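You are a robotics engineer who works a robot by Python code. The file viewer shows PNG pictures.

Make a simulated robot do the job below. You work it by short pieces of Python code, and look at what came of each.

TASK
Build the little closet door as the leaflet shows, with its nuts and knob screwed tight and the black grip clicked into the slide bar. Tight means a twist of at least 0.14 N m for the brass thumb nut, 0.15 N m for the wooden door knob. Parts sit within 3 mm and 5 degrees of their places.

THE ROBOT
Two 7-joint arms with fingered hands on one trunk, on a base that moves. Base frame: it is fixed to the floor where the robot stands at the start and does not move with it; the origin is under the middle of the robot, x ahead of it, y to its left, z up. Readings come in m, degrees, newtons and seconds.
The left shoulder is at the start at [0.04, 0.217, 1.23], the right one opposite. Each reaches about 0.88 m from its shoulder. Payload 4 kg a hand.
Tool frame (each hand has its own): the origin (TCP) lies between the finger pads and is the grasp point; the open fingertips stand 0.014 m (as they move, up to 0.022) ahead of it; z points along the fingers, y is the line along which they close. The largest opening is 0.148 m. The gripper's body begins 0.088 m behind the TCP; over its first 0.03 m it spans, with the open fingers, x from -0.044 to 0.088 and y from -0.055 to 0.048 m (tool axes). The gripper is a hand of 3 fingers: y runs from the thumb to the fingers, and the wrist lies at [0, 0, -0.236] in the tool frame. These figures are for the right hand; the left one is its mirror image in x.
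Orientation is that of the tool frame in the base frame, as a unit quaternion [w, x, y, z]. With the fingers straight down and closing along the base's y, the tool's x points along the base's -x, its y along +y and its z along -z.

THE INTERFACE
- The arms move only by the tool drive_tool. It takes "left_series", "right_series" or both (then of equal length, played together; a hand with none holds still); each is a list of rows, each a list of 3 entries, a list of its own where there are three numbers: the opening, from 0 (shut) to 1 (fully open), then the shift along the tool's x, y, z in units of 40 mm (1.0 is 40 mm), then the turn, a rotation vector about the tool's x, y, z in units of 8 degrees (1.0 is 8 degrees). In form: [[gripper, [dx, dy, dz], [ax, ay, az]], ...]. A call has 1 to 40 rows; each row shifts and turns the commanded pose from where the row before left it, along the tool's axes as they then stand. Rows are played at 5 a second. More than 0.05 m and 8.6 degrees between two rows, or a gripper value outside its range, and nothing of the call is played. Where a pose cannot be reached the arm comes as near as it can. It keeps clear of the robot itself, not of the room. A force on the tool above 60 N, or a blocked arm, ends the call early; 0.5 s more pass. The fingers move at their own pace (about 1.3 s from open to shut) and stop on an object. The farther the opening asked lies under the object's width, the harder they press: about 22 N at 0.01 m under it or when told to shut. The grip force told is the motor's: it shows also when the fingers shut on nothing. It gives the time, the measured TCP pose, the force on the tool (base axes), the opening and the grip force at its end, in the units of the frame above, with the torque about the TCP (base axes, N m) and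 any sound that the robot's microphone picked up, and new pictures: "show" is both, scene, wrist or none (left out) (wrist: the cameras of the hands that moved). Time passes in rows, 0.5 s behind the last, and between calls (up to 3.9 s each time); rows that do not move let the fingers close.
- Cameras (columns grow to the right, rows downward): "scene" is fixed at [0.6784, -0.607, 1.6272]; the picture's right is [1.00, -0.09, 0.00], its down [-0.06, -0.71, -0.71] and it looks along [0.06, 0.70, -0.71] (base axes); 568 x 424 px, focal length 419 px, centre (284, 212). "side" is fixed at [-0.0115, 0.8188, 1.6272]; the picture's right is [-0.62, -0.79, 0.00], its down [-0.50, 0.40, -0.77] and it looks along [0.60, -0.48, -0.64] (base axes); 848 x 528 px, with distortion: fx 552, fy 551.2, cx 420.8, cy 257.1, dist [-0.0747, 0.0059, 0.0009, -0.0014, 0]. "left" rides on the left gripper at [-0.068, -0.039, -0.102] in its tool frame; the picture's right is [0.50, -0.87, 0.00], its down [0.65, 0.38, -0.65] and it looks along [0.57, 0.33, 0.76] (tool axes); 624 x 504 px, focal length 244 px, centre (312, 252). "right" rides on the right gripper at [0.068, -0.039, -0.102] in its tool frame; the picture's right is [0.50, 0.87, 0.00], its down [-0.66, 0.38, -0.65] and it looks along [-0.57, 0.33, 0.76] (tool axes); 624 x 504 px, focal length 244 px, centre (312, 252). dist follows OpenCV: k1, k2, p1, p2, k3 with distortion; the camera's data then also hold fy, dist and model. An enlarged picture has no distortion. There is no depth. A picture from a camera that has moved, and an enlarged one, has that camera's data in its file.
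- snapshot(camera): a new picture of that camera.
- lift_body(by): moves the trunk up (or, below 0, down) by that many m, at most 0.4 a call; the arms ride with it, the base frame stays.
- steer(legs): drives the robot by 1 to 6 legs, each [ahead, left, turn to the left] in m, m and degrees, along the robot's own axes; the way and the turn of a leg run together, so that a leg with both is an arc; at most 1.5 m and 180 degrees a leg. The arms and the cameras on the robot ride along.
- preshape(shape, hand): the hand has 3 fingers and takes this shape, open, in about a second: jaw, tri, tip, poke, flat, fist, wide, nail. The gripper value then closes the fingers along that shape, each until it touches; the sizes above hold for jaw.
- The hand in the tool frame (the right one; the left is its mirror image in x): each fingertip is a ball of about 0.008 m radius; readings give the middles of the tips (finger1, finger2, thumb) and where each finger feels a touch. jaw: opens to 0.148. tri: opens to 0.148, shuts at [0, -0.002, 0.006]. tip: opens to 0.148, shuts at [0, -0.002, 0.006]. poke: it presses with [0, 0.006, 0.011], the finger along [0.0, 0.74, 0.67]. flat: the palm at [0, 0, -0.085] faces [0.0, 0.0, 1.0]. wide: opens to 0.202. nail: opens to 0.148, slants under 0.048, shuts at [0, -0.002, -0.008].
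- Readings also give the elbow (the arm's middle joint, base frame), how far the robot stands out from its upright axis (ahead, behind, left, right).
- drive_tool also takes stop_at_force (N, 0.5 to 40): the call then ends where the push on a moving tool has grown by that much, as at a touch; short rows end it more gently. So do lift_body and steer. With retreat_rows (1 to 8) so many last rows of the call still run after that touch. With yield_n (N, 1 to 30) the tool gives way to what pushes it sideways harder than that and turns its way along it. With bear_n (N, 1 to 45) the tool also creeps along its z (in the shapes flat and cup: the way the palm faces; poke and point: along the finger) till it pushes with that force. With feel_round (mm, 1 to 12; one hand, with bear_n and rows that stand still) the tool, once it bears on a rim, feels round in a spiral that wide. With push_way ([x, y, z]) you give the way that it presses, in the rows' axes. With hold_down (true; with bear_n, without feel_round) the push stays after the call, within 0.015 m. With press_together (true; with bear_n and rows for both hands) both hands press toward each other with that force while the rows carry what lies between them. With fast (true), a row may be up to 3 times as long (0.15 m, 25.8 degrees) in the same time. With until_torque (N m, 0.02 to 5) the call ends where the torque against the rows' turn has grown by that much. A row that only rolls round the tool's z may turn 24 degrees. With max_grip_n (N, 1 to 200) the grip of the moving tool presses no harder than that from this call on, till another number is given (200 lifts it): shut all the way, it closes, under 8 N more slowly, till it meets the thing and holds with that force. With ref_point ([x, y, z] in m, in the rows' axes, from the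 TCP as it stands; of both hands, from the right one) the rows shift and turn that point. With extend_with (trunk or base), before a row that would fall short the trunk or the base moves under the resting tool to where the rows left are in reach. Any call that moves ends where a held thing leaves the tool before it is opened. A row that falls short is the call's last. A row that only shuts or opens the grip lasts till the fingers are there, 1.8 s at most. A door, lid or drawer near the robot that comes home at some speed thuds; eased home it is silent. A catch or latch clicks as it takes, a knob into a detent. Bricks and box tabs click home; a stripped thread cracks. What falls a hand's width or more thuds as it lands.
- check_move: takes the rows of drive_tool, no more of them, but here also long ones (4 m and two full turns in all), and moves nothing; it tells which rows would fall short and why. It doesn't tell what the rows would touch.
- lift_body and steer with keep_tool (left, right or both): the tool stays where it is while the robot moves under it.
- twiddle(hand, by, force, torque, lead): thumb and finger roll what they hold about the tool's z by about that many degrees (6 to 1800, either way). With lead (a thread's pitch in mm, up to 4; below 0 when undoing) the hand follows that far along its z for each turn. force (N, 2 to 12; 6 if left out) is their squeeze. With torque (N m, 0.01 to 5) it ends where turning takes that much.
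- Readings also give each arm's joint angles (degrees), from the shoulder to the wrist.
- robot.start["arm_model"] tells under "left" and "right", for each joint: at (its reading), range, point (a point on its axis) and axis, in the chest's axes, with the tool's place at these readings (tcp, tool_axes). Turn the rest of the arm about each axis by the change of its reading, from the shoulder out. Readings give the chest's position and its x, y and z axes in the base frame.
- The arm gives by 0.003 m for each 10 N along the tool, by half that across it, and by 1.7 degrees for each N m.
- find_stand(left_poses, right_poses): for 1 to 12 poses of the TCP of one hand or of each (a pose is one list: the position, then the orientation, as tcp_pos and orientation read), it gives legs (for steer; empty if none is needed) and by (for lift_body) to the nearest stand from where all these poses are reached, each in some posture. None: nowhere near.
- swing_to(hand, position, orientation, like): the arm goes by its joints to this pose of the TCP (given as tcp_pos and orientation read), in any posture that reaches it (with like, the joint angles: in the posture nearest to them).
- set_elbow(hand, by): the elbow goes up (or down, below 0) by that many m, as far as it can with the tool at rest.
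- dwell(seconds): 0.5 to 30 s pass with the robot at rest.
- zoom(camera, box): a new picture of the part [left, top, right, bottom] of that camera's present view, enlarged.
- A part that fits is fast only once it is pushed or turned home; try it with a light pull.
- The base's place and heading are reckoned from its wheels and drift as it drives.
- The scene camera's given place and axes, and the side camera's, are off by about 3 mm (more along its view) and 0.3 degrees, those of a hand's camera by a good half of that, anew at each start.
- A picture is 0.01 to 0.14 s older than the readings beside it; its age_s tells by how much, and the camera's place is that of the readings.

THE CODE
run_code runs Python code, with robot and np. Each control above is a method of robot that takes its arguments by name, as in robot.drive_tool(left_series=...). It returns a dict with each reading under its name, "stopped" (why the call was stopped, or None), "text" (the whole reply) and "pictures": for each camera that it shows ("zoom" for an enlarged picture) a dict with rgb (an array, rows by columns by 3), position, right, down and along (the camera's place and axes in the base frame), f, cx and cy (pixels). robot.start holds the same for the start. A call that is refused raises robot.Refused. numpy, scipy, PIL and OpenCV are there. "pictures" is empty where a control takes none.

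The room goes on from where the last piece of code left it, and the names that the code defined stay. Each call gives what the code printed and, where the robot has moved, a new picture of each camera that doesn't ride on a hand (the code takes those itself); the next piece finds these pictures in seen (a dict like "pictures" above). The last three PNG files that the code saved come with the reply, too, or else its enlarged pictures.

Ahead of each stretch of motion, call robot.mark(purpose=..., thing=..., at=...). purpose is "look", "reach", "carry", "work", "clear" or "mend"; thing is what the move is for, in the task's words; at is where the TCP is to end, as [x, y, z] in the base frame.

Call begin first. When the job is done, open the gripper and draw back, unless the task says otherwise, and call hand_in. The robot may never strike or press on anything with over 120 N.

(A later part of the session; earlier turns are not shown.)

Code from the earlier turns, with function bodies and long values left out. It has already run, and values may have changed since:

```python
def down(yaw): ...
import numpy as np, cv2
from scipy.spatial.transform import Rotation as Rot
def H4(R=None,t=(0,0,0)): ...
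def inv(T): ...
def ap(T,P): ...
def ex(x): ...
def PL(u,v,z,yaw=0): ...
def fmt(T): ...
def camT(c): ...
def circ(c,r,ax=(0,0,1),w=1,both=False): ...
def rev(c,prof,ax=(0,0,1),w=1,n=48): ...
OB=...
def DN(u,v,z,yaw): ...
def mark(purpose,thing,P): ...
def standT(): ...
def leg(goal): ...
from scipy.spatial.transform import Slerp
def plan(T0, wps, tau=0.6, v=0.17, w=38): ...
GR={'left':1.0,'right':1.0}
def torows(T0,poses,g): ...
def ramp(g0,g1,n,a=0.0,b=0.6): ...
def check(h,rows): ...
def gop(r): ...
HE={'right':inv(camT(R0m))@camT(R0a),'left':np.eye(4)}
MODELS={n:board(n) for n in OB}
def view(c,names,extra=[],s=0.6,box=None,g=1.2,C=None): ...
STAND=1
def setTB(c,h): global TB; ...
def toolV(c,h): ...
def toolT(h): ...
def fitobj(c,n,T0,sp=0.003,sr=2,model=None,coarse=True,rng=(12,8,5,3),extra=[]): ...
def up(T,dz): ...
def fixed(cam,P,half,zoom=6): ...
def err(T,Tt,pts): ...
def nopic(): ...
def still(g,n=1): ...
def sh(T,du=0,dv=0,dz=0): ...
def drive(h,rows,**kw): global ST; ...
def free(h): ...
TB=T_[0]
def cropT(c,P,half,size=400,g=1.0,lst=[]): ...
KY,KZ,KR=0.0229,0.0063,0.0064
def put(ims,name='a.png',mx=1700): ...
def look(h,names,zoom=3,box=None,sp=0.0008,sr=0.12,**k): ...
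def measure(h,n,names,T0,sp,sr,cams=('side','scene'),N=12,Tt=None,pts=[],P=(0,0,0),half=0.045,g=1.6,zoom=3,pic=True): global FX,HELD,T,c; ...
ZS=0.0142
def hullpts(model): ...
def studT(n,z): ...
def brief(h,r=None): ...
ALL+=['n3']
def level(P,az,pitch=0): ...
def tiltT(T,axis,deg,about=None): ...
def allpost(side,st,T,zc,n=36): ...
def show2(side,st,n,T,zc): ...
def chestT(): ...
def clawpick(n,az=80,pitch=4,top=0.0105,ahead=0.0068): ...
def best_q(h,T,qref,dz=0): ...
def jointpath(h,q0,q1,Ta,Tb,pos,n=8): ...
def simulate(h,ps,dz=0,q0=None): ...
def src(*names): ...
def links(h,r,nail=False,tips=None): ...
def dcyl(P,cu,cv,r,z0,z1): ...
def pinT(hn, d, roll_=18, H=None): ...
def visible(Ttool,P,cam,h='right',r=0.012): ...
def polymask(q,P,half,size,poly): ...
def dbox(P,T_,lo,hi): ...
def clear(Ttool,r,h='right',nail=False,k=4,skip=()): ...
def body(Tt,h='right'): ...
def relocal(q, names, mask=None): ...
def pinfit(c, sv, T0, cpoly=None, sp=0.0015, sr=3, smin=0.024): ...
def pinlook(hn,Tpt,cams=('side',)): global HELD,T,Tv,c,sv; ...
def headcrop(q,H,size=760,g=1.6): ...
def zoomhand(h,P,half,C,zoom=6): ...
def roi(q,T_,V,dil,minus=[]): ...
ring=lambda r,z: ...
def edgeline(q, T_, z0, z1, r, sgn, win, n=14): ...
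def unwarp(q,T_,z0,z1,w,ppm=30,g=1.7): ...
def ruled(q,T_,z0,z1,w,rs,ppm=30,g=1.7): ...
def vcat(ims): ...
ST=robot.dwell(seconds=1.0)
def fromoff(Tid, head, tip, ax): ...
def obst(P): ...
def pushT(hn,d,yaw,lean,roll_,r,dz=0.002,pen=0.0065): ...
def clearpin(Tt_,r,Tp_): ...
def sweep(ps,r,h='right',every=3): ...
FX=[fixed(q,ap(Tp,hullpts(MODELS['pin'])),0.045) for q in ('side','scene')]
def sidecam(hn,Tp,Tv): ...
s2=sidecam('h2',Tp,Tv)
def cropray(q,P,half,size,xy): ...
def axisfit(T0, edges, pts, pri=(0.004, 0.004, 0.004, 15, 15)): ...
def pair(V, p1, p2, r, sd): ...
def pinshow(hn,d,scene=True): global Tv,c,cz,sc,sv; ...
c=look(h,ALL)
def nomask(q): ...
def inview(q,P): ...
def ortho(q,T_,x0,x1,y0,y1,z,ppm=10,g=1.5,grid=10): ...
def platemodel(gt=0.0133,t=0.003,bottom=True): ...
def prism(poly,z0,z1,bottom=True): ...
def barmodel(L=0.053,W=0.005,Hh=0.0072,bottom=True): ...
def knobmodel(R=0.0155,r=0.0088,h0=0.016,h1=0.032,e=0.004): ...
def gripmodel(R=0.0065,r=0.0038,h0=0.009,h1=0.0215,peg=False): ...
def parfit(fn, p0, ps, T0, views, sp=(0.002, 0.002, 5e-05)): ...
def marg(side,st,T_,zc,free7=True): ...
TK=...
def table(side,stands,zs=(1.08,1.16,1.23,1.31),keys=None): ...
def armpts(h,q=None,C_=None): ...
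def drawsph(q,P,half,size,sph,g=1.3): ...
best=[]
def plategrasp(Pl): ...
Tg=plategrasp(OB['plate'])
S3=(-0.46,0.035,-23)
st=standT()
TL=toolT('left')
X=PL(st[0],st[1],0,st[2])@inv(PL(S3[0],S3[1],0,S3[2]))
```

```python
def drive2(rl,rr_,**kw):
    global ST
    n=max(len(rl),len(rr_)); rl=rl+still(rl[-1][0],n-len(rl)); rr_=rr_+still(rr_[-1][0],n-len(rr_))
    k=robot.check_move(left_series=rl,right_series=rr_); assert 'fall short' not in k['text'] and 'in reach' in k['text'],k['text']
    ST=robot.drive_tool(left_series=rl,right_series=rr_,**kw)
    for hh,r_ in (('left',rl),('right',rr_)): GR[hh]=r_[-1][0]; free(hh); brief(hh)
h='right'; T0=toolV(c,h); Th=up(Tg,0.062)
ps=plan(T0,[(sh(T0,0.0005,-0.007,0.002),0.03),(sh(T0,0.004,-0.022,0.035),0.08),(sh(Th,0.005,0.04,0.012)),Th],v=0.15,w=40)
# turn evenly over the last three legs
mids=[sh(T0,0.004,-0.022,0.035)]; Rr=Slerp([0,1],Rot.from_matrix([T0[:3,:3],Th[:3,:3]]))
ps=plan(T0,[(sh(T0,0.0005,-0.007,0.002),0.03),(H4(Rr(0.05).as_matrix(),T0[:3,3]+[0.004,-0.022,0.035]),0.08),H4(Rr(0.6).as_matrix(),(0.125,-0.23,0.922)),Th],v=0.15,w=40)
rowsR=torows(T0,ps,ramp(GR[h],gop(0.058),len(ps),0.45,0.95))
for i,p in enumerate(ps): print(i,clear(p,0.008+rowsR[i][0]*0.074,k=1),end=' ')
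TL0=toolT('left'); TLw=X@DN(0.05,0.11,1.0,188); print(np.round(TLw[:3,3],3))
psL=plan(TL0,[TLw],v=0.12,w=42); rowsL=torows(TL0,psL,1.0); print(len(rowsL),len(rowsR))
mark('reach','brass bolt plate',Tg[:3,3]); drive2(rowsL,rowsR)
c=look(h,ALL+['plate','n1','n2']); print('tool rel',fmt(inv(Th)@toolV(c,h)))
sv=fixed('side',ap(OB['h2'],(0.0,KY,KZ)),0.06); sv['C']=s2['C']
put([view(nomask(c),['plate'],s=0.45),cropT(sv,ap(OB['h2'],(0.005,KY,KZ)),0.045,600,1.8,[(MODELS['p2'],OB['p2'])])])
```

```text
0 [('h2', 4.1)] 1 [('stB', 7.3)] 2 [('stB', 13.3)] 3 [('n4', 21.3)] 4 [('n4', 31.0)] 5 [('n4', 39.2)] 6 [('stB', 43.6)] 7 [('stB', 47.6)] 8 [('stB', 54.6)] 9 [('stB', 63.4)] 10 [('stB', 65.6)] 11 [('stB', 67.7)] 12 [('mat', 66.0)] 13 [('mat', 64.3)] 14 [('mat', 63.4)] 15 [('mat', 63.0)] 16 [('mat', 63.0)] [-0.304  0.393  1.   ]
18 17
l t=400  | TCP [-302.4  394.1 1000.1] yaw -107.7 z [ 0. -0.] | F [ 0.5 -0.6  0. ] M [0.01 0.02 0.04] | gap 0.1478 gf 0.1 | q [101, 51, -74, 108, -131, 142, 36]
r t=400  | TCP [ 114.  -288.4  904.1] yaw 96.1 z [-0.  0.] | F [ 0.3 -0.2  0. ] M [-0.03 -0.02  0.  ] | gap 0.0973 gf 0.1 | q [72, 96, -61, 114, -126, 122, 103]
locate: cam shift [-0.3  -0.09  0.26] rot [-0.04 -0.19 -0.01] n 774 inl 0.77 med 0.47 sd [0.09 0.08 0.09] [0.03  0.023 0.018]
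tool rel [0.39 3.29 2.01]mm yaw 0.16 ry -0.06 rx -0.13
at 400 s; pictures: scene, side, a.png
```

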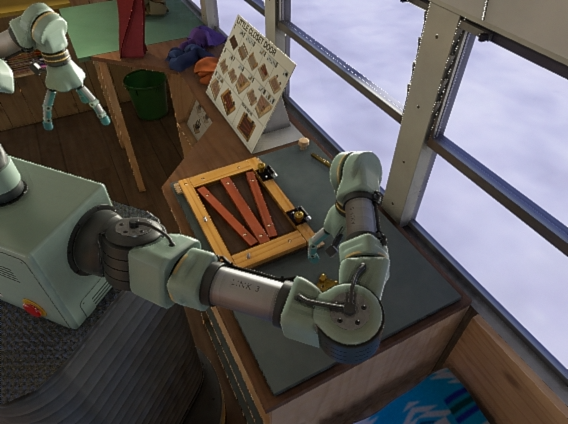

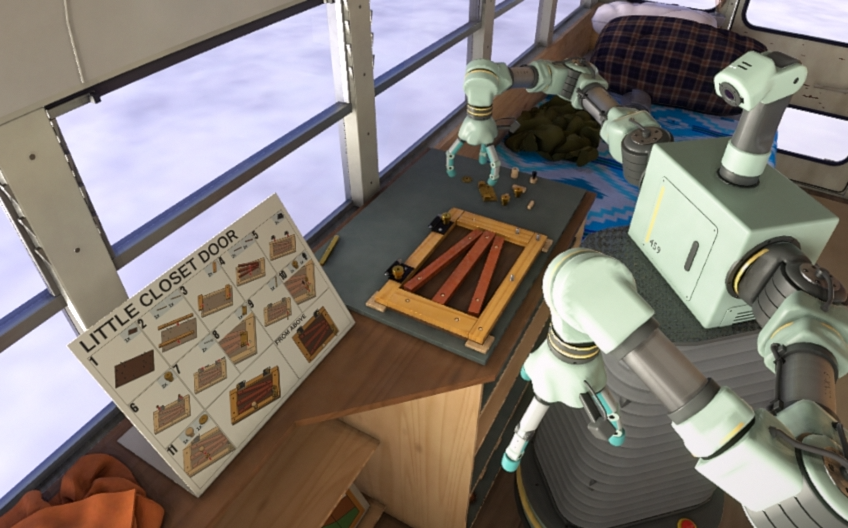

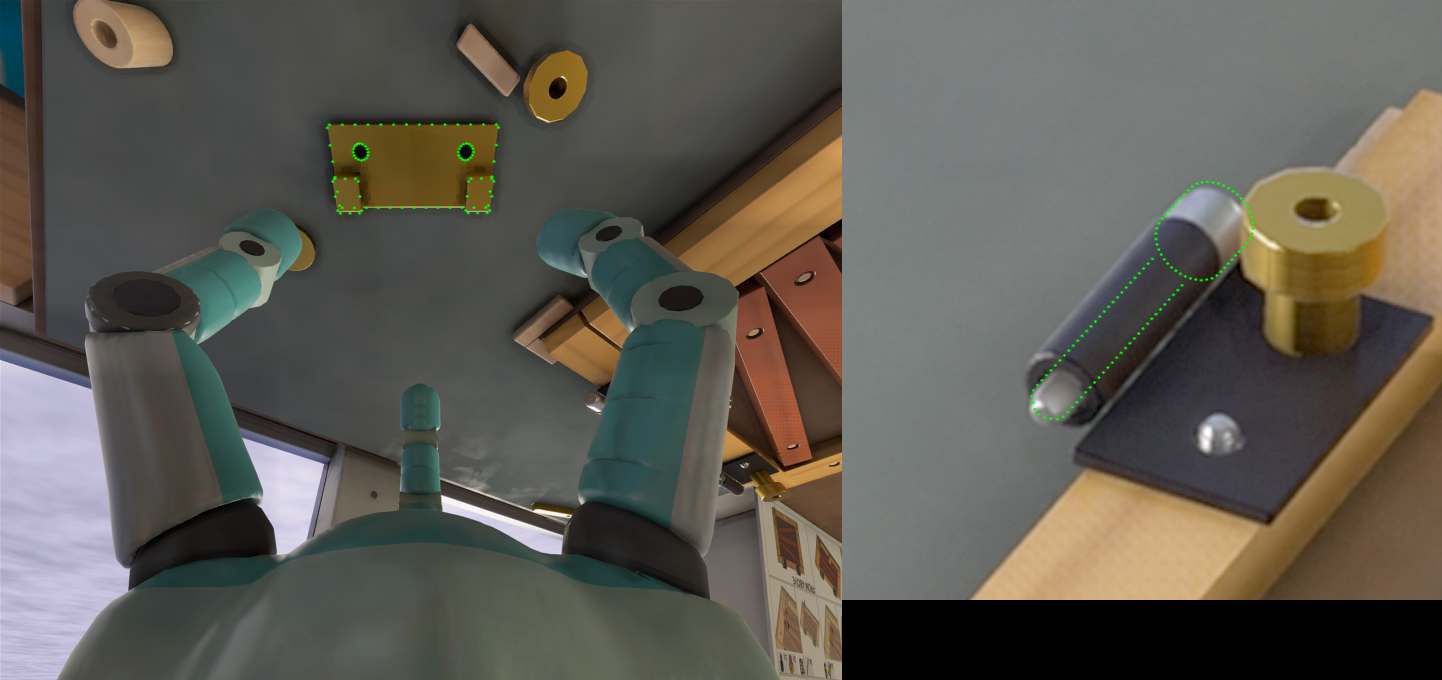

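```python
PV1=c
l=leg(S3); print(l)
mark('reach','brass bolt plate',Tg[:3,3])
ST=robot.steer(legs=[l],keep_tool='right'); STAND+=1; brief('right'); brief('left'); print(standT(),ST['chest position'])
for hh in ('left','right'): free(hh)
c=look(h,ALL+['plate','n1'],sp=0.01,sr=1); setTB(c,h); c=look(h,ALL+['plate','n1']); print('tool rel',fmt(inv(Th)@toolV(c,h)),standT())
cl=look('left',ALL,sp=0.004,sr=0.5); print(fmt(inv(TB@camT(cl))@cl['C']))
put([view(nomask(c),['plate']+ALL,s=0.45),view(nomask(cl),ALL,s=0.45)])
```

```text
[0.0204, 0.1401, -64.2]
r t=410  | TCP [ 113.9 -290.9  905.4] yaw 96.1 z [-0.01 -0.  ] | F [0.3 1.5 0. ] M [ 0.01 -0.01  0.02] | gap 0.0973 gf 0.0 | q [93, 2, -80, 36, -138, 122, 52]
l t=410  | TCP [  52.   109.8 1001.1] yaw -172.0 z [-0.   -0.01] | F [-0.1  0.3  0.1] M [-0.   -0.03  0.04] | gap 0.1478 gf 0.0 | q [100, 51, -74, 109, -131, 142, 37]
[ -0.4613   0.0345 -23.4044] [0.2079, 0.0326, 1.084]
locate: cam shift [-1.74  0.37  0.71] rot [-0.1  -0.66 -0.08] n 768 inl 0.75 med 0.49 sd [0.1  0.09 0.1 ] [0.033 0.027 0.019]
TB [-659.64 85.03 -1.16]mm yaw -22.99 ry 0.00 rx 0.00
locate: cam shift [ 0.15  0.07 -0.6 ] rot [-0.07 -0.24  0.02] n 775 inl 0.76 med 0.49 sd [0.09 0.08 0.09] [0.03  0.024 0.018]
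tool rel [-0.32 1.45 1.20]mm yaw 0.14 ry 0.21 rx 0.15 [ -0.4613   0.0354 -23.4855]
locate: cam shift [-0.31  2.46  2.67] rot [ 0.07 -0.07  0.11] n 1413 inl 0.78 med 0.4 sd [0.16 0.16 0.05] [0.028 0.027 0.021]
[-1.22 0.12 -3.44]mm yaw -0.06 ry 0.10 rx 0.09
at 410 s; pictures: scene, side, a.png
```

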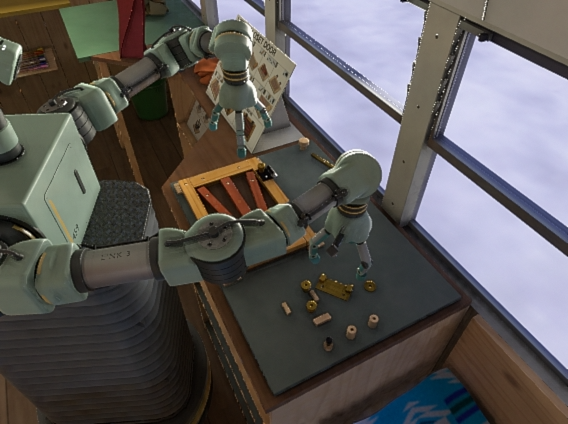

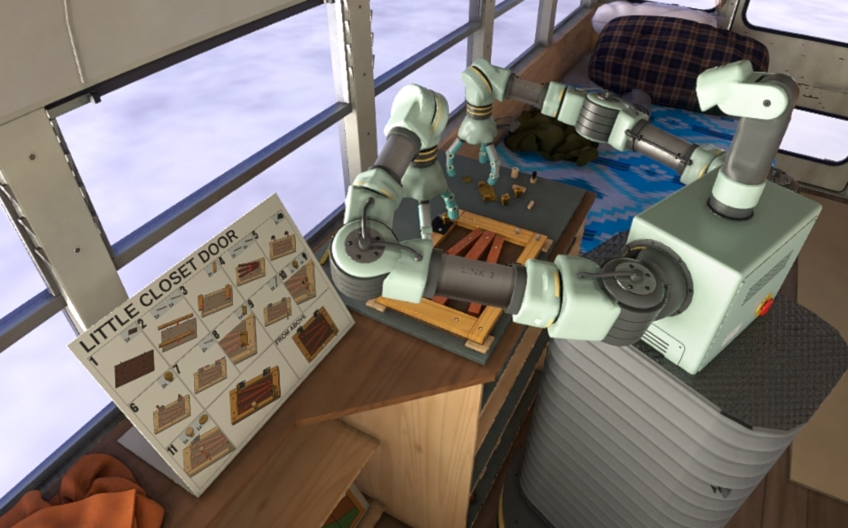

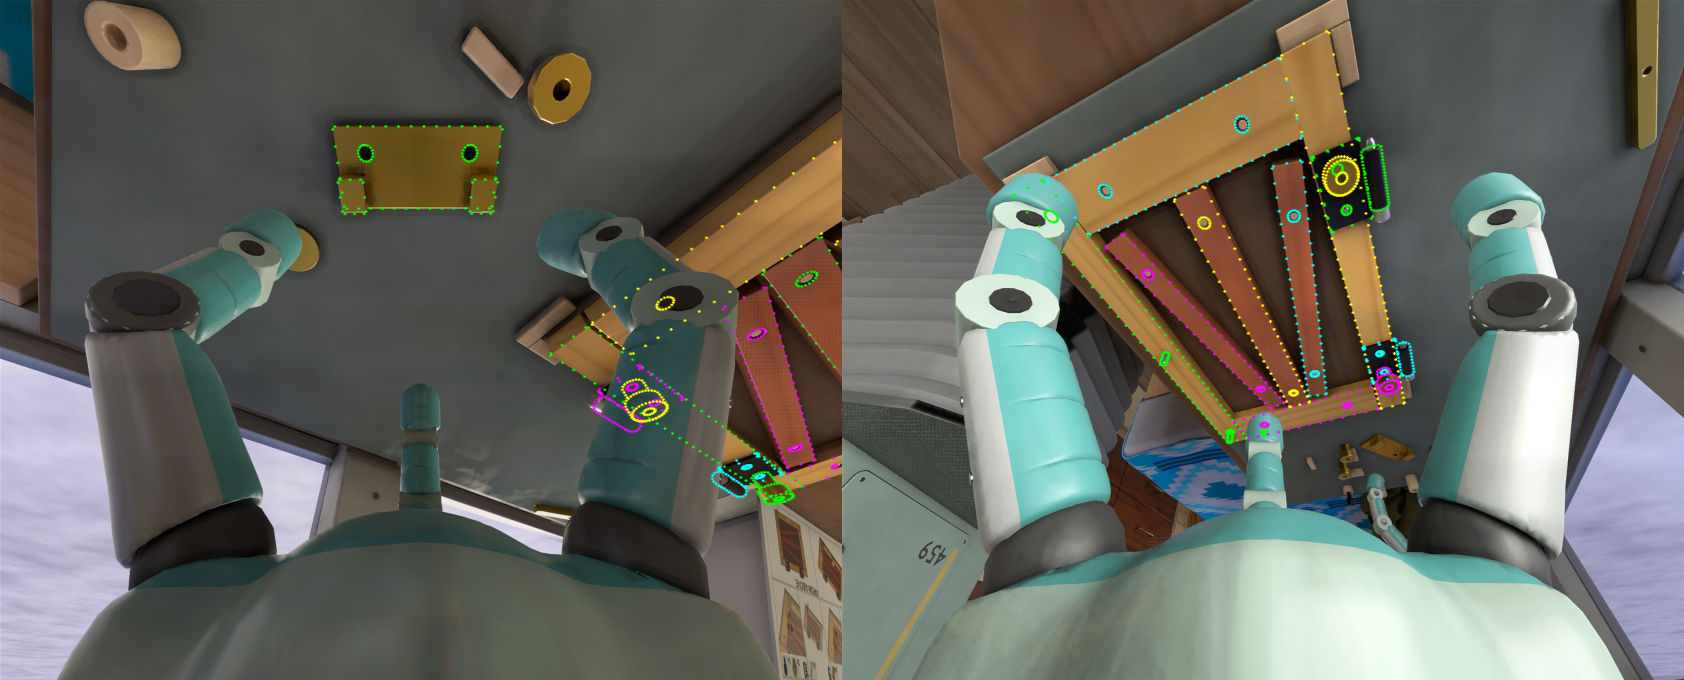

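```python
HE['left']=inv(TB@camT(cl))@cl['C']; LV1=cl
OB['plate']=fitobj(c,'plate',OB['plate'],(0.001,0.001,0.00005),(0.01,0.01,1),coarse=False); Tg=plategrasp(OB['plate'])
T0=toolV(c,h); ps=plan(T0,[(up(Tg,0.015),0.08),(Tg,0.025)],tau=0.4); rows=torows(T0,ps,GR[h]); check(h,rows)
mark('reach','brass bolt plate',Tg[:3,3]); drive(h,rows)
c=look(h,['plate','r2','stB','h2','n4','b1','bM']); Tv=toolV(c,h); print('tool rel',fmt(inv(Tg)@Tv)); print('tips in plate frame',np.round(ap(inv(OB['plate'])@Tv,np.array(ST[h+'_fingertips']))*1000,1))
sP=fixed('side',OB['plate'][:3,3],0.08); scP=fixed('scene',OB['plate'][:3,3],0.08)
put([cropT(nomask(q),ap(OB['plate'],(0,0.012,0.005)),0.06,560,1.5,[(MODELS['plate'],OB['plate'])]) for q in (c,sP,scP)])
```

```text
plate [79.70 -316.43 829.97]mm yaw -53.91 ry 0.00 rx -0.00 n 137 inl 0.85 med 0.4 sd [0.03 0.03 0.05] [0.01 0.01 0.06]
check: every row is in reach
right fingertips at the last pose, as now bent (base frame): [[0.8, -0.046, 0.841], [0.887, 0.002, 0.841], [0.886, -0.098, 0.841]]
r t=413  | TCP [ 111.5 -293.3  845.3] yaw 96.1 z [-0.  0.] | F [-0.1  0.2  0.2] M [ 0.03 -0.03  0.  ] | gap 0.0976 gf 0.0 | q [87, 4, -79, 40, -139, 116, 57]
locate: cam shift [ 0.2  -0.15 -1.43] rot [-0.15 -0.14  0.04] n 318 inl 0.74 med 0.46 sd [0.09 0.12 0.07] [0.055 0.033 0.02 ]
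tool rel [1.99 -0.85 -0.28]mm yaw 0.01 ry 0.25 rx 0.26
tips in plate frame [[-50.   11.6   9.4]
 [ -0.1  97.8   8.6]
 [ 50.   11.2   8.6]]
at 413 s; pictures: scene, side, a.png
```

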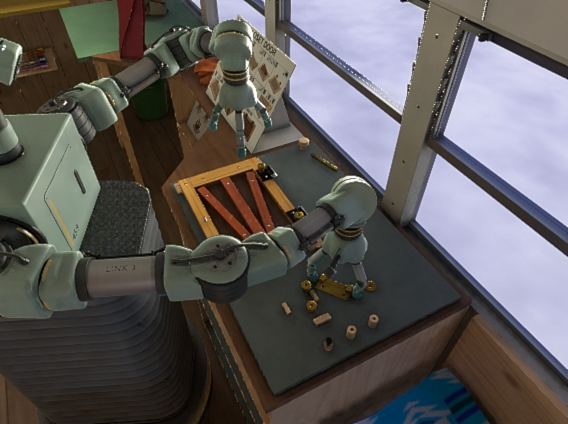

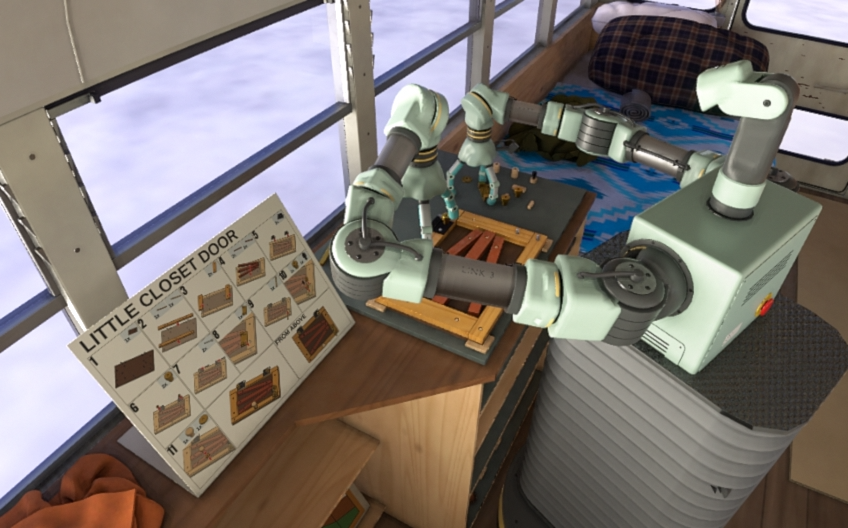

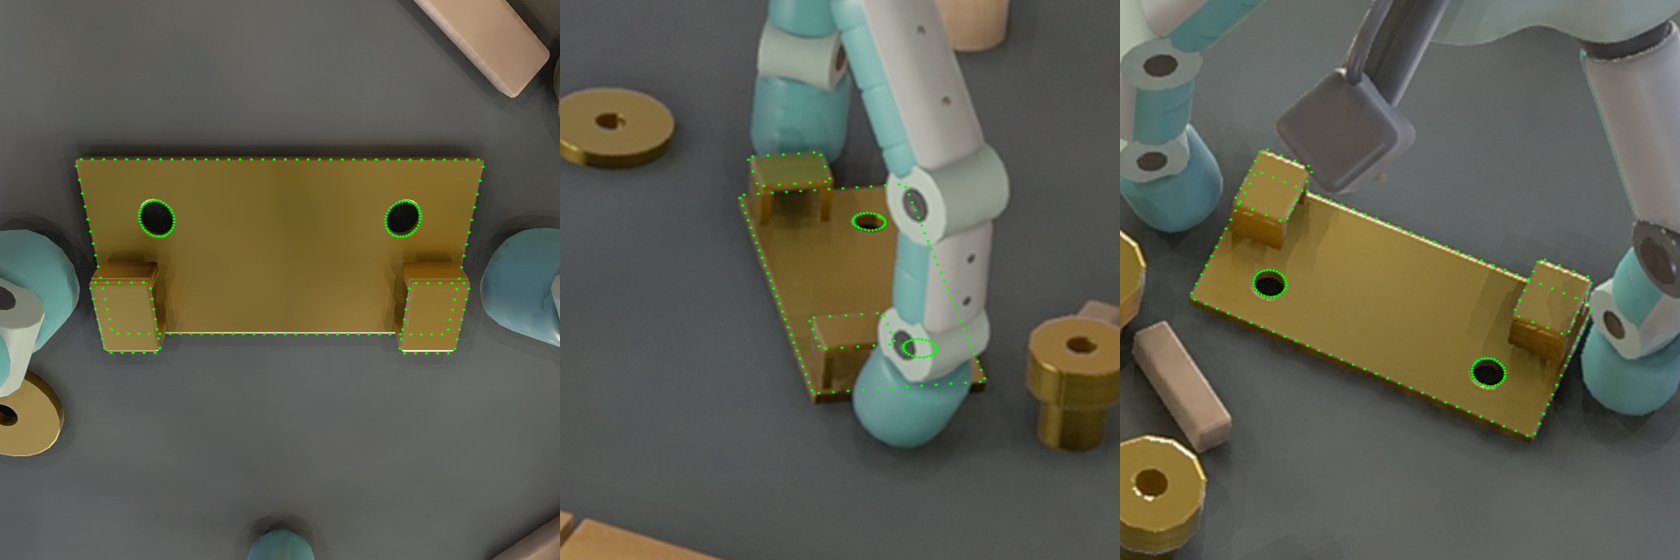

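```python
VERB=True
free(h); T0=Tv; B=H4(T0[:3,:3],Tg[:3,3]+OB['plate'][:3,1]*0.0002); g=gop(0.0455)
rows=torows(T0,[B],GR[h])+still(g,3)
mark('reach','brass bolt plate',B[:3,3]); drive(h,rows,max_grip_n=10); print(ST[h+'_fingertips'])
c=look(h,['r2','stB','h2','n4','b1','bM','plate']); Tv=toolV(c,h)
T=fitobj(c,'plate',OB['plate'],(0.002,0.002,0.0003),(0.5,0.5,2),coarse=True); print('tips in plate frame',np.round(ap(inv(T)@Tv,np.array(ST[h+'_fingertips']))*1000,1))
sP=fixed('side',OB['plate'][:3,3],0.08); scP=fixed('scene',OB['plate'][:3,3],0.08)
put([cropT(nomask(q),ap(OB['plate'],(0,0.012,0.005)),0.06,560,1.5,[(MODELS['plate'],T)]) for q in (c,sP,scP)])
```

```text
r t=414  | TCP [ 112.8 -292.2  846.6] yaw 96.1 z [-0.  0.] | F [-0.3  0.3  1.7] M [ 0.04  0.   -0.04] | gap 0.0783 gf 6.3 | q [87, 3, -79, 38, -139, 116, 56]
    right_touch: [[0.0407, 0.0223, 0.0065], [-0.0364, 0.0204, 0.0155], [0.0032, -0.0437, 0.0034]]
[[0.0426, 0.0255, 0.0065], [-0.0361, 0.0208, 0.006], [0.0, -0.0483, 0.0067]]
locate: cam shift [-0.1  -2.65 -0.31] rot [ 0.02 -0.1  -0.37] n 289 inl 0.61 med 0.72 sd [0.11 0.12 0.09] [0.055 0.04  0.021]
plate [79.74 -316.17 830.67]mm yaw -54.97 ry 0.08 rx -0.64 n 181 inl 0.9 med 0.25 sd [0.02 0.03 0.08] [0.17 0.23 0.08]
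tips in plate frame [[-42.3  15.    8.7]
 [  0.4  81.3   9.5]
 [ 42.9  16.    8.4]]
at 414 s; pictures: scene, side, a.png
```

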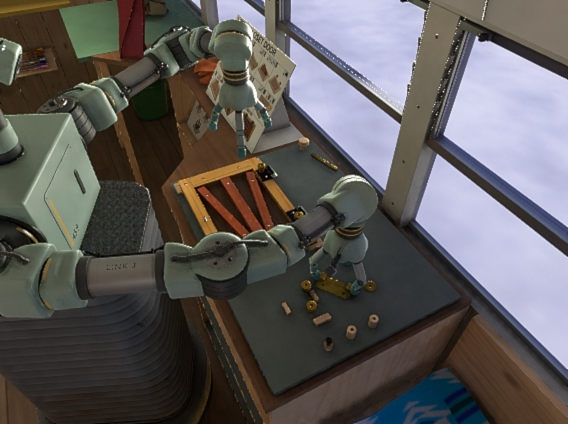

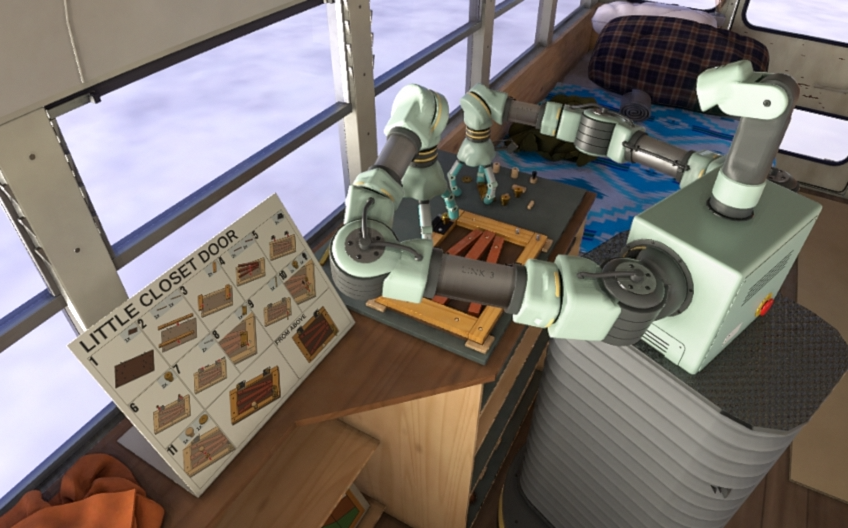

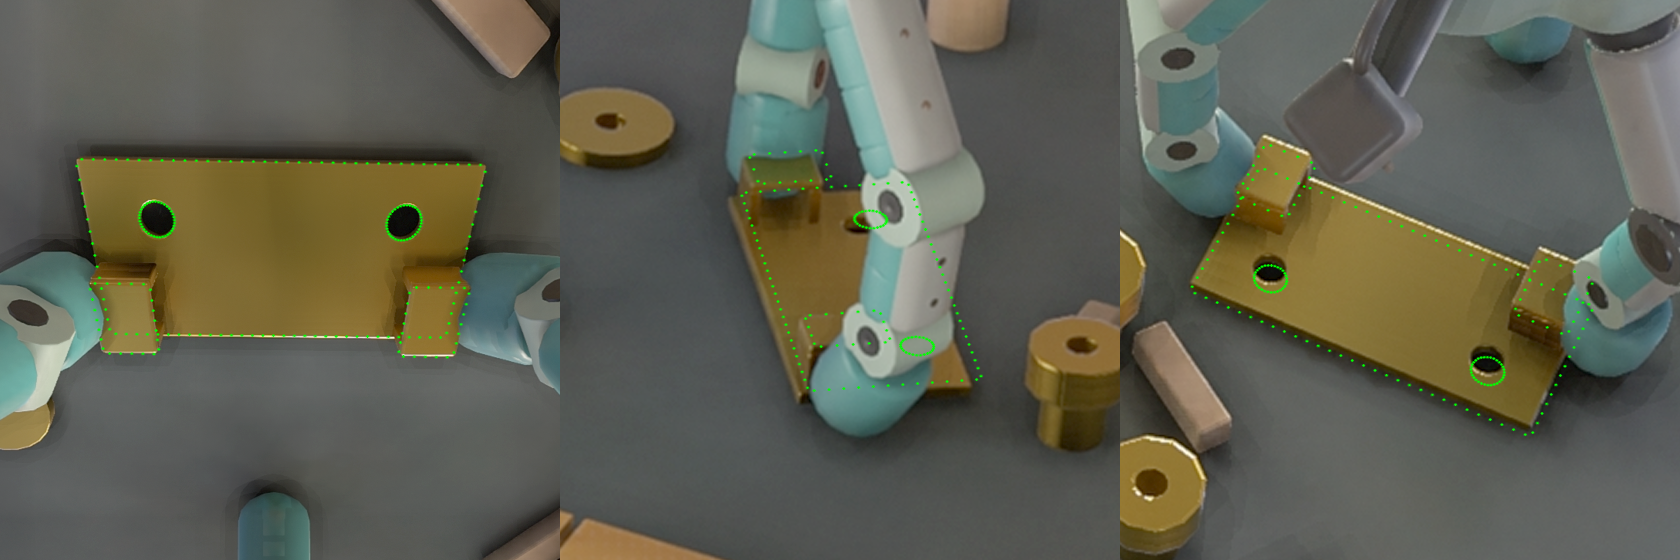

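```python
LM=['r2','stB','h2','n4','b1','bM','b2','stA','n1']
c=look(h,LM); Tv=toolV(c,h); T=fitobj(c,'plate',PL(*(OB['plate'][:3,1]*0.0025))@T,(0.002,0.002,0.0005),(0.5,0.5,2),coarse=True); HELD=inv(Tv)@T
MODELS['plate']=platemodel(bottom=True)
free(h); T0=Tv; ps=plan(T0,[(up(T0,0.012),0.03),(up(T0,0.04),0.06)],tau=0.4)
mark('carry','brass bolt plate',up(T0,0.04)[:3,3]); drive(h,torows(T0,ps,g)); print(ST[h+'_fingertips'])
measure(h,'plate',LM,up(T,0.04),0.002,(5,2,2),P=(0,0.01,0.005),half=0.06,g=1.4,N=8)
```

```text
locate: cam shift [ 1.99 -0.26 -1.17] rot [-0.01  0.02 -0.01] n 334 inl 0.58 med 0.8 sd [0.11 0.14 0.12] [0.058 0.046 0.043]
plate [81.39 -313.69 829.93]mm yaw -54.62 ry 0.11 rx -0.98 n 179 inl 0.87 med 0.22 sd [0.02 0.03 0.08] [0.16 0.23 0.08]
r t=416  | TCP [ 113.8 -292.3  884. ] yaw 96.1 z [-0.  0.] | F [-0.5 -0.5 -1.3] M [ 0.01 -0.   -0.01] | gap 0.0769 gf 7.1 | q [91, 3, -80, 37, -138, 119, 54]
    right_touch: [[0.0412, 0.0223, 0.0051], -, [0.0028, -0.0441, 0.0025]]
[[0.0426, 0.0259, 0.0063], [-0.0334, 0.0201, 0.0043], [-0.0003, -0.0474, 0.0065]]
locate: cam shift [ 0.2  -0.12 -0.26] rot [-0.07 -0.01  0.04] n 169 inl 0.6 med 0.69 sd [0.18 0.23 0.26] [0.079 0.059 0.058]
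scores [0.82 0.82 0.79 0.79 0.78 0.78]
plate [81.44 -314.27 868.81]mm yaw -53.49 ry -0.11 rx 3.18 n 587 inl 0.74 med 0.54 sd [0.04 0.04 0.09] [0.2  0.16 0.06] | cam shift [ 0.73 -0.95 -0.91] [ 0.05 -0.09  0.15]
tool [114.09 -292.19 884.24]mm yaw -173.82 ry -0.33 rx 180.00 | in tool [34.74 -18.44 15.63]mm yaw -120.33 ry 0.28 rx -176.54
at 416 s; pictures: scene, side, a.png
```

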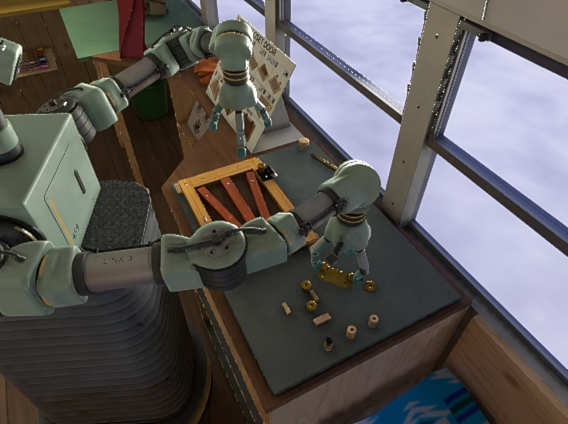

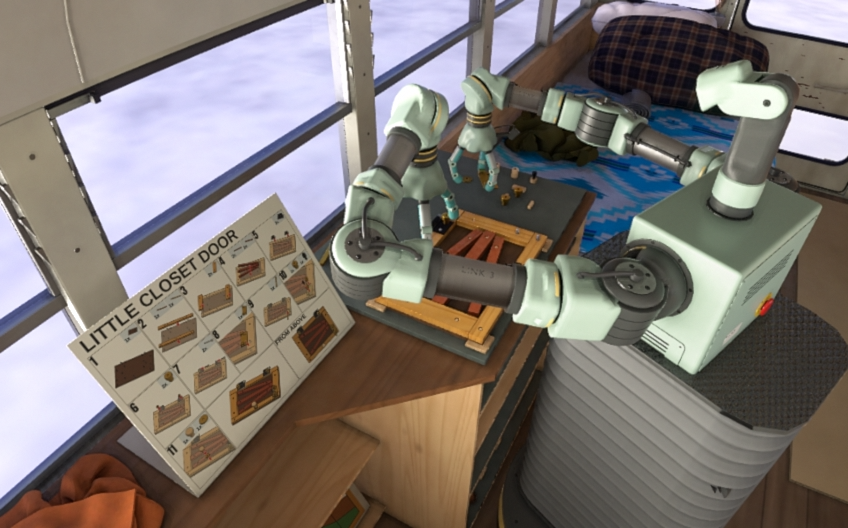

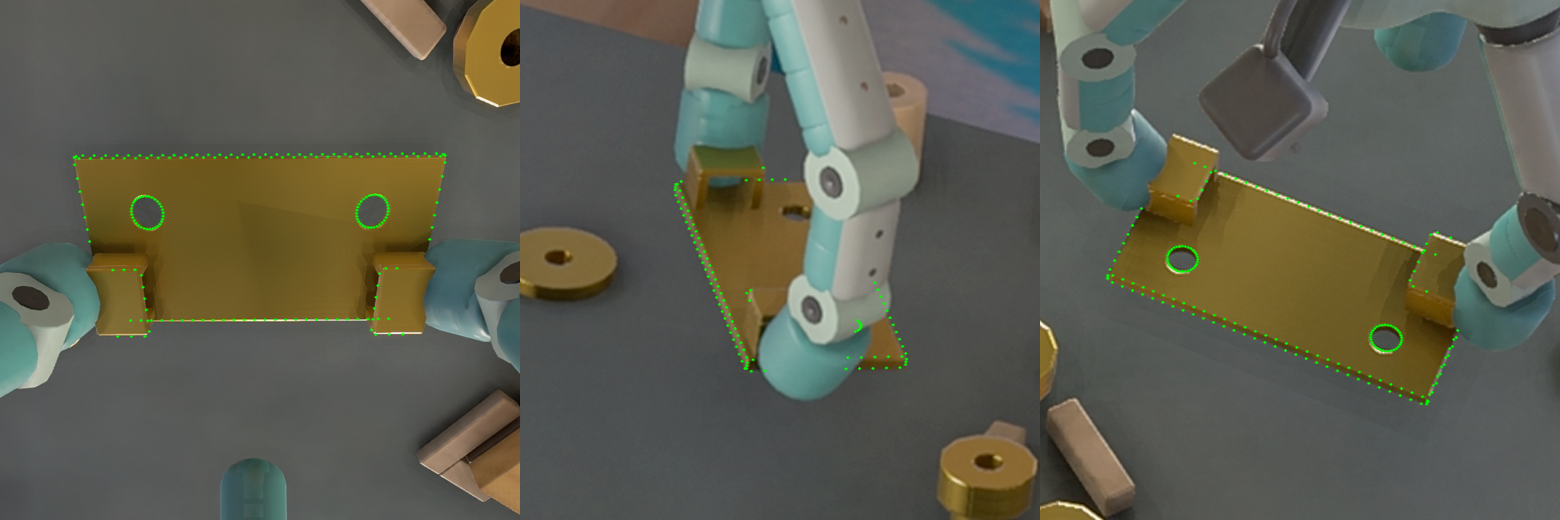

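```python
Tt=studT('sA3',ZS)@PL(0.025,0,0); print(fmt(Tt))
def toolfor(Tt_,yaw_only=True):
    # upright tool whose held part has its origin and heading at Tt_
    R=down(0); P=H4(R)@HELD; yaw=np.degrees(np.arctan2(Tt_[1,0],Tt_[0,0])-np.arctan2(P[1,0],P[0,0])); G=H4(down(yaw)); G[:3,3]=Tt_[:3,3]-G[:3,:3]@HELD[:3,3]; return G
free(h); T0=toolV(c,h); G=toolfor(Tt); Th=up(G,0.0225)
Rr=Slerp([0,1],Rot.from_matrix([T0[:3,:3],Th[:3,:3]]))
ps=plan(T0,[H4(Rr(0.25).as_matrix(),(0.08,-0.26,0.915)),up(Th,0.025),(Th,0.06)],v=0.15); rows=torows(T0,ps,g); k=check(h,rows)
print('lowest plate z',[round(float(ap(p@HELD,hullpts(MODELS['plate']))[:,2].min()),3) for p in ps]); print([clear(p,0.048,k=1)[0] for p in ps[::2]])
assert 'every row is in reach' in k['text']
mark('carry','brass bolt plate',G[:3,3]); drive(h,rows); print(ST[h+'_fingertips'])
measure(h,'plate',ALL,Th@HELD,0.002,(4,2,2),P=(0,0.01,0.0),half=0.06,g=1.4,N=8,Tt=Tt,pts=[(-.025,0,0),(.025,0,0)])
```

```text
[-80.42 -157.97 852.71]mm yaw -0.02 ry 0.00 rx 0.00
check: every row is in reach
right fingertips at the last pose, as now bent (base frame): [[0.582, 0.0, 0.886], [0.598, 0.075, 0.888], [0.661, 0.033, 0.887]]
lowest plate z [0.871, 0.878, 0.888, 0.896, 0.899, 0.899, 0.899, 0.899, 0.899, 0.899, 0.896, 0.89, 0.882, 0.876, 0.874]
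[('mat', 42.8), ('mat', 60.7), ('r2', 50.0), ('r2', 48.8), ('panel', 37.1), ('panel', 32.2), ('panel', 17.6), ('panel', 10.2)]
r t=421  | TCP [ -79.5 -117.7  891.4] yaw 149.7 z [ 0. -0.] | F [ 0.1 -0.2 -1.2] M [0.02 0.02 0.02] | gap 0.0763 gf 5.1 | q [88, 12, -78, 108, -134, 127, 58]
    right_touch: [[0.0413, 0.0217, 0.0055], -, [0.0028, -0.0433, 0.0045]]
[[0.0426, 0.0259, 0.0063], [-0.0323, 0.0198, 0.0046], [-0.0003, -0.0474, 0.0065]]
locate: cam shift [ 0.33  0.6  -1.85] rot [-0.15 -0.23  0.05] n 634 inl 0.64 med 0.65 sd [0.11 0.13 0.09] [0.027 0.03  0.025]
scores [0.54 0.53 0.51 0.51 0.49 0.46]
plate [-81.12 -156.40 874.31]mm yaw -0.24 ry -0.14 rx 8.47 n 907 inl 0.64 med 0.63 sd [0.07 0.05 0.09] [0.22 0.18 0.05] | cam shift [ 0.2   0.88 -0.42] [-0.34 -0.04 -0.05]
   at (-0.025, 0, 0) off [-0.7   1.67 21.53]
   at (0.025, 0, 0) off [-0.7   1.48 21.65]
tool [-79.52 -118.07 890.60]mm yaw -120.33 ry -0.28 rx -179.71 | in tool [33.82 -17.89 16.54]mm yaw -120.09 ry 0.03 rx -171.14
at 421 s; pictures: scene, side, a.png
```

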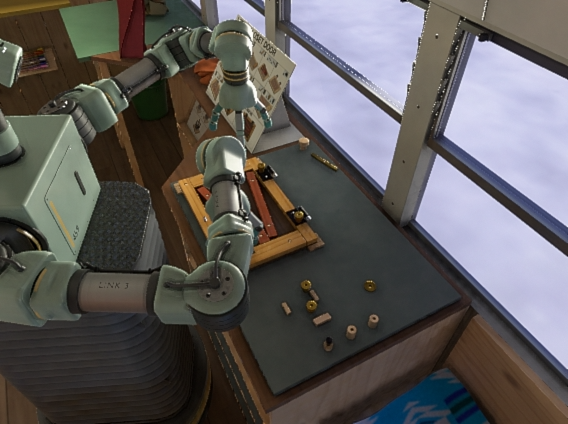

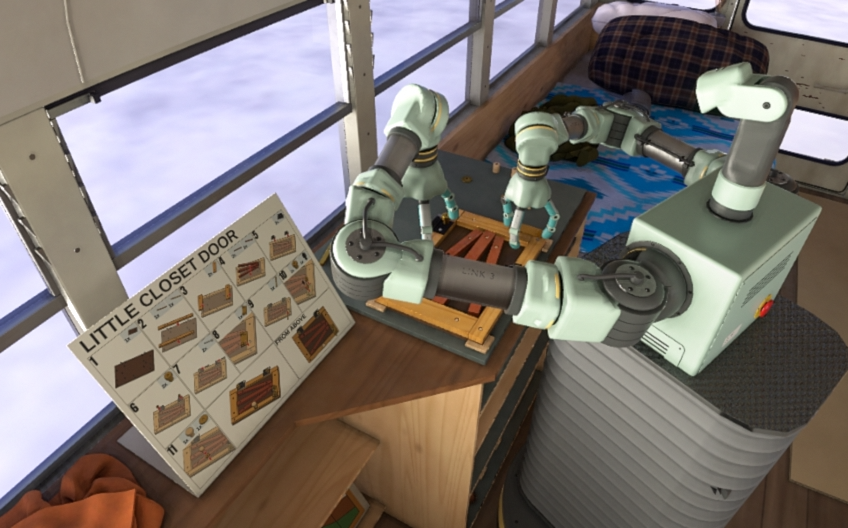

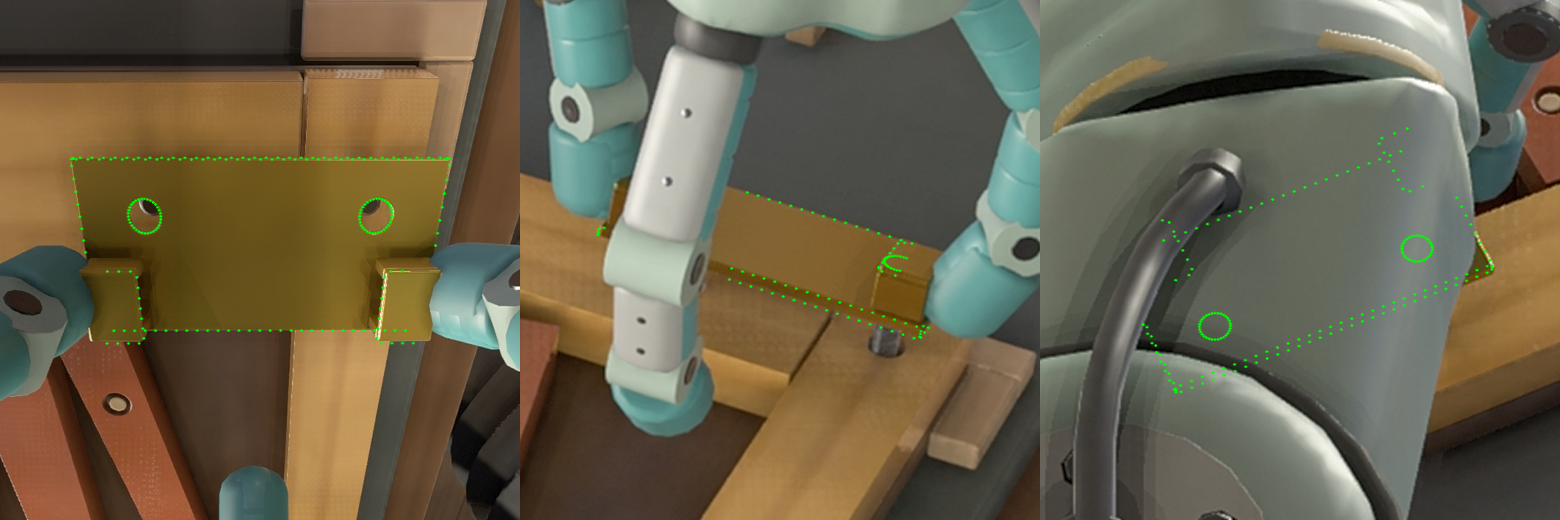

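```python
def studmodel(): return [rev((0,0,0),[(0.003,0),(0.003,0.0127),(0.0017,0.0142)])]
for s_ in ('sA3','sR2'): MODELS[s_]=studmodel(); OB[s_]=studT(s_,ZS)
put([cropT(nomask(c),ap(T,(x_,0,0)),0.012,450,1.6,[(MODELS[s_],OB[s_]),([MODELS['plate'][-1]],T)]) for x_,s_ in ((0.025,'sR2'),(-0.025,'sA3'))]+[cropT(nomask(FX[0]),OB['sA3'][:3,3],0.02,450,1.6,[(MODELS['sA3'],OB['sA3'])])],'b.png')
free(h); T0=toolV(c,h); Hi=inv(HELD); Tr=Tt@ex(np.r_[0,-0.0002,0,np.radians(3),0,0])
ps=plan(T0,[(up(Tr,0.0165)@Hi,0.015),(up(Tr,0.009)@Hi,0.012),(up(Tr,-0.0015)@Hi,0.02)],tau=0.2,w=12)
print(clear(ps[-1],(0.05,0.038,0.0474)))
mark('carry','brass bolt plate',ps[-1][:3,3]); drive(h,torows(T0,ps,g),stop_at_force=3.5); print(ST[h+'_fingertips'])
measure(h,'plate',ALL,toolT(h)@HELD,0.002,(4,2,2),P=(0,0.01,0.0),half=0.06,g=1.4,N=8,Tt=Tt,pts=[(-.025,0,0),(.025,0,0)])
```

```text
[('panel', -16.0), ('r2', -0.3), ('stA', 1.2), ('b2', 8.4)]
r t=423 stopped in row 8 (right hand): the force on the tool changed by as muc | TCP [ -79.5 -119.1  877. ] yaw 149.8 z [ 0.   -0.09] | F [-0.6 -0.3 -1.1] M [ 0.06  0.02 -0.04] | gap 0.0765 gf 4.9 | q [89, 10, -82, 108, -136, 128, 59]
    right_touch: [[0.0409, 0.0227, 0.005], -, [0.0034, -0.0446, 0.0034]]
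[[0.0419, 0.0265, 0.0061], [-0.0343, 0.02, 0.0049], [-0.0003, -0.0474, 0.0065]]
locate: cam shift [ 1.    0.06 -1.27] rot [-0.1  -0.15 -0.14] n 540 inl 0.65 med 0.64 sd [0.1  0.15 0.09] [0.039 0.028 0.023]
scores [0.45 0.44 0.42 0.42 0.41 0.37]
plate [-80.80 -159.26 865.90]mm yaw -0.62 ry -0.25 rx -6.47 n 769 inl 0.66 med 0.62 sd [0.07 0.06 0.14] [0.21 0.24 0.08] | cam shift [ 0.94  0.15 -0.64] [-0.19 -0.05 -0.2 ]
   at (-0.025, 0, 0) off [-0.38 -1.02 13.08]
   at (0.025, 0, 0) off [-0.38 -1.55 13.3 ]
tool [-79.38 -119.25 877.26]mm yaw -120.52 ry -4.63 rx -177.17 | in tool [34.16 -18.37 15.09]mm yaw -119.77 ry 0.10 rx 178.96
at 423 s; pictures: scene, side, b.png, a.png
```

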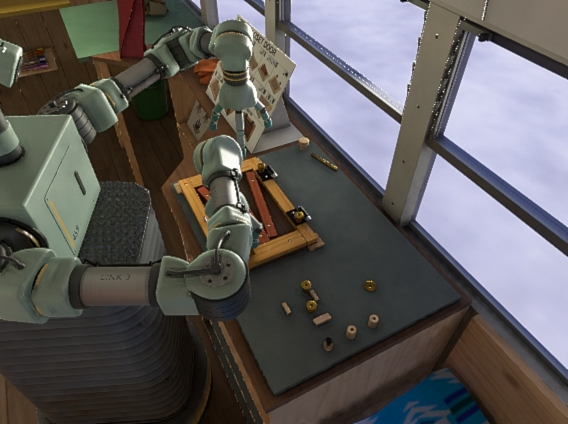

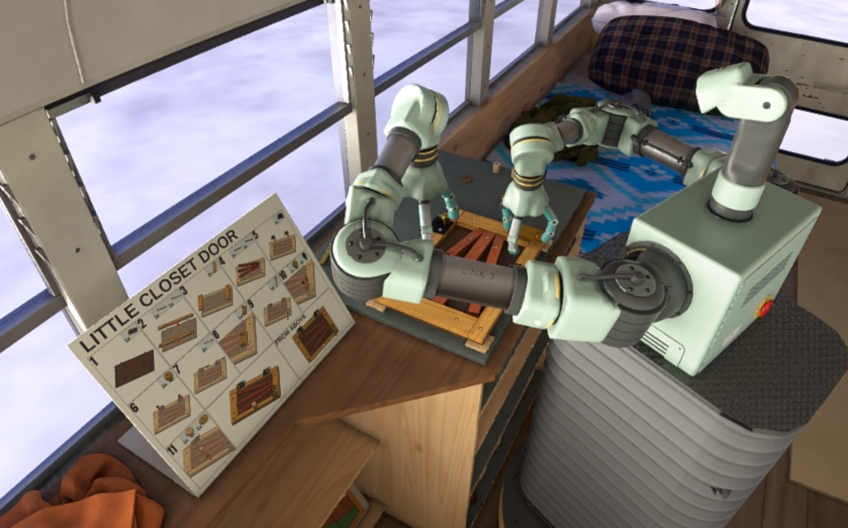

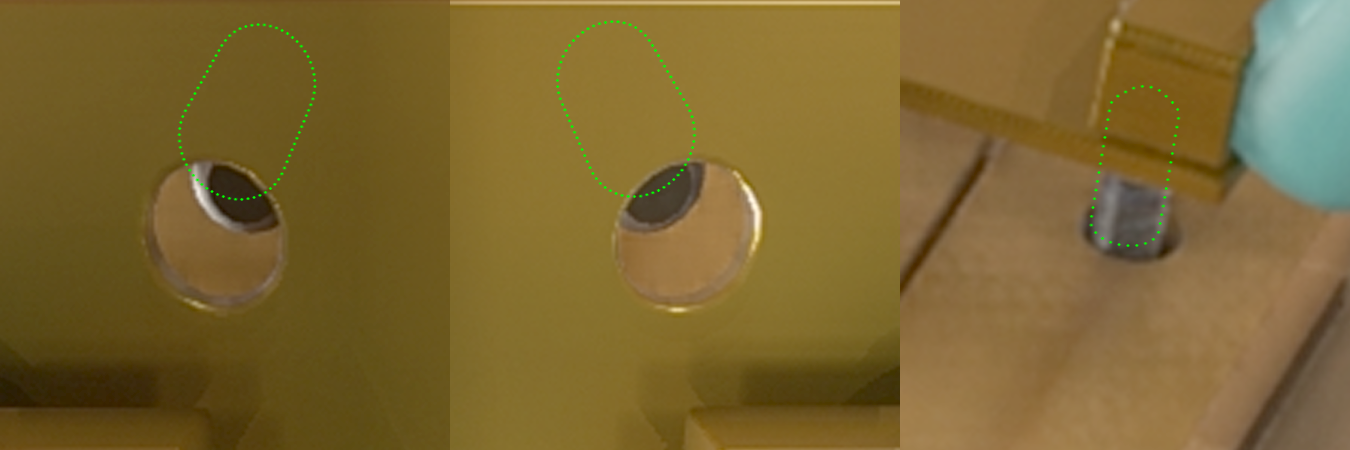

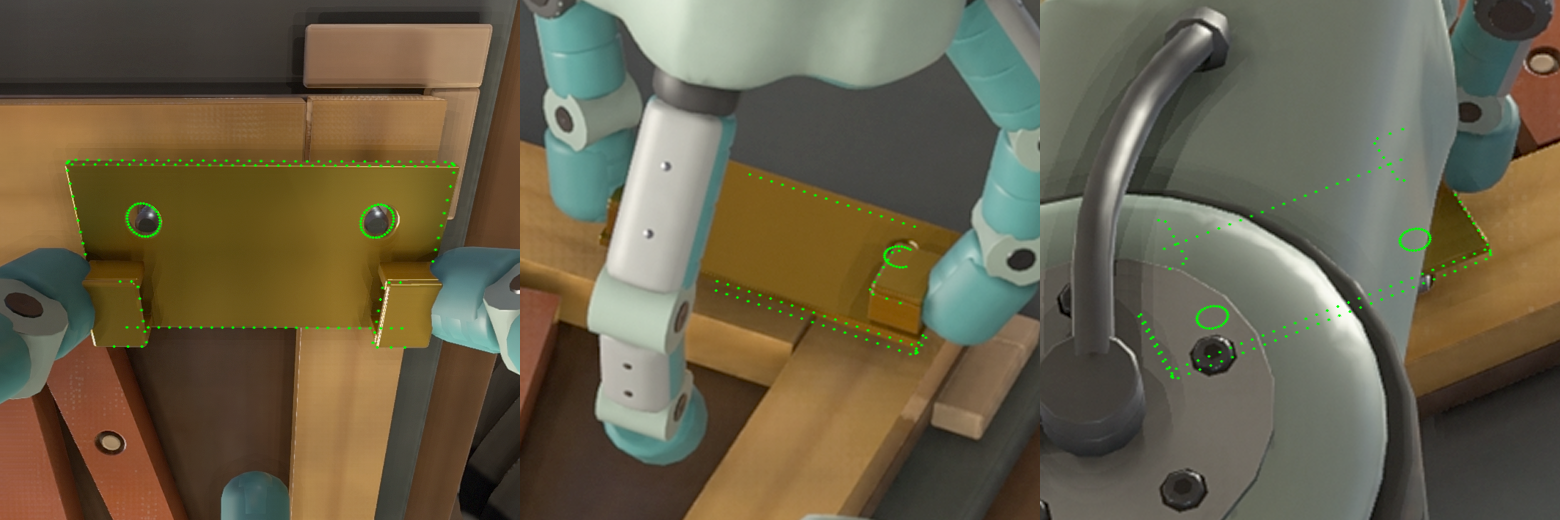

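```python
def holeview(T_,z=0.003,size=600):
    ims=[]
    for x_,s_ in ((0.025,'sR2'),(-0.025,'sA3')):
        q=zoomhand(h,ap(T_,(x_,0,0)),0.012,c['C']); ims.append(cropT(q,ap(T_,(x_,0,0.001)),0.007,size,1.8,[([circ((0,0,0.0142),0.0017,both=True),circ((0,0,0.0127),0.003,both=True)],OB[s_]),([circ((x_,0,0.003),0.0035,both=True),circ((x_,0,0.0),0.0035,both=True)],T_)]))
    return ims
T=fitobj(c,'plate',T@ex(np.r_[0,0,0.001,np.radians(-3),0,0]),0.002,(4,1,1),extra=[FX[0]]); err(T,Tt,[(-.025,0,0),(.025,0,0)])
put(holeview(T)+[cropT(nomask(FX[0]),ap(T,(-0.015,0.01,0)),0.035,600,1.6,[(MODELS['plate'],T)])],mx=1800)
```

```text
plate [-81.19 -159.69 867.61]mm yaw -0.55 ry 0.27 rx -8.00 n 257 inl 0.74 med 0.37 sd [0.02 0.03 0.07] [0.16 0.18 0.08]
   at (-0.025, 0, 0) off [-0.77 -1.49 15.01]
   at (0.025, 0, 0) off [-0.77 -1.95 14.78]
at 423 s; pictures: a.png
```

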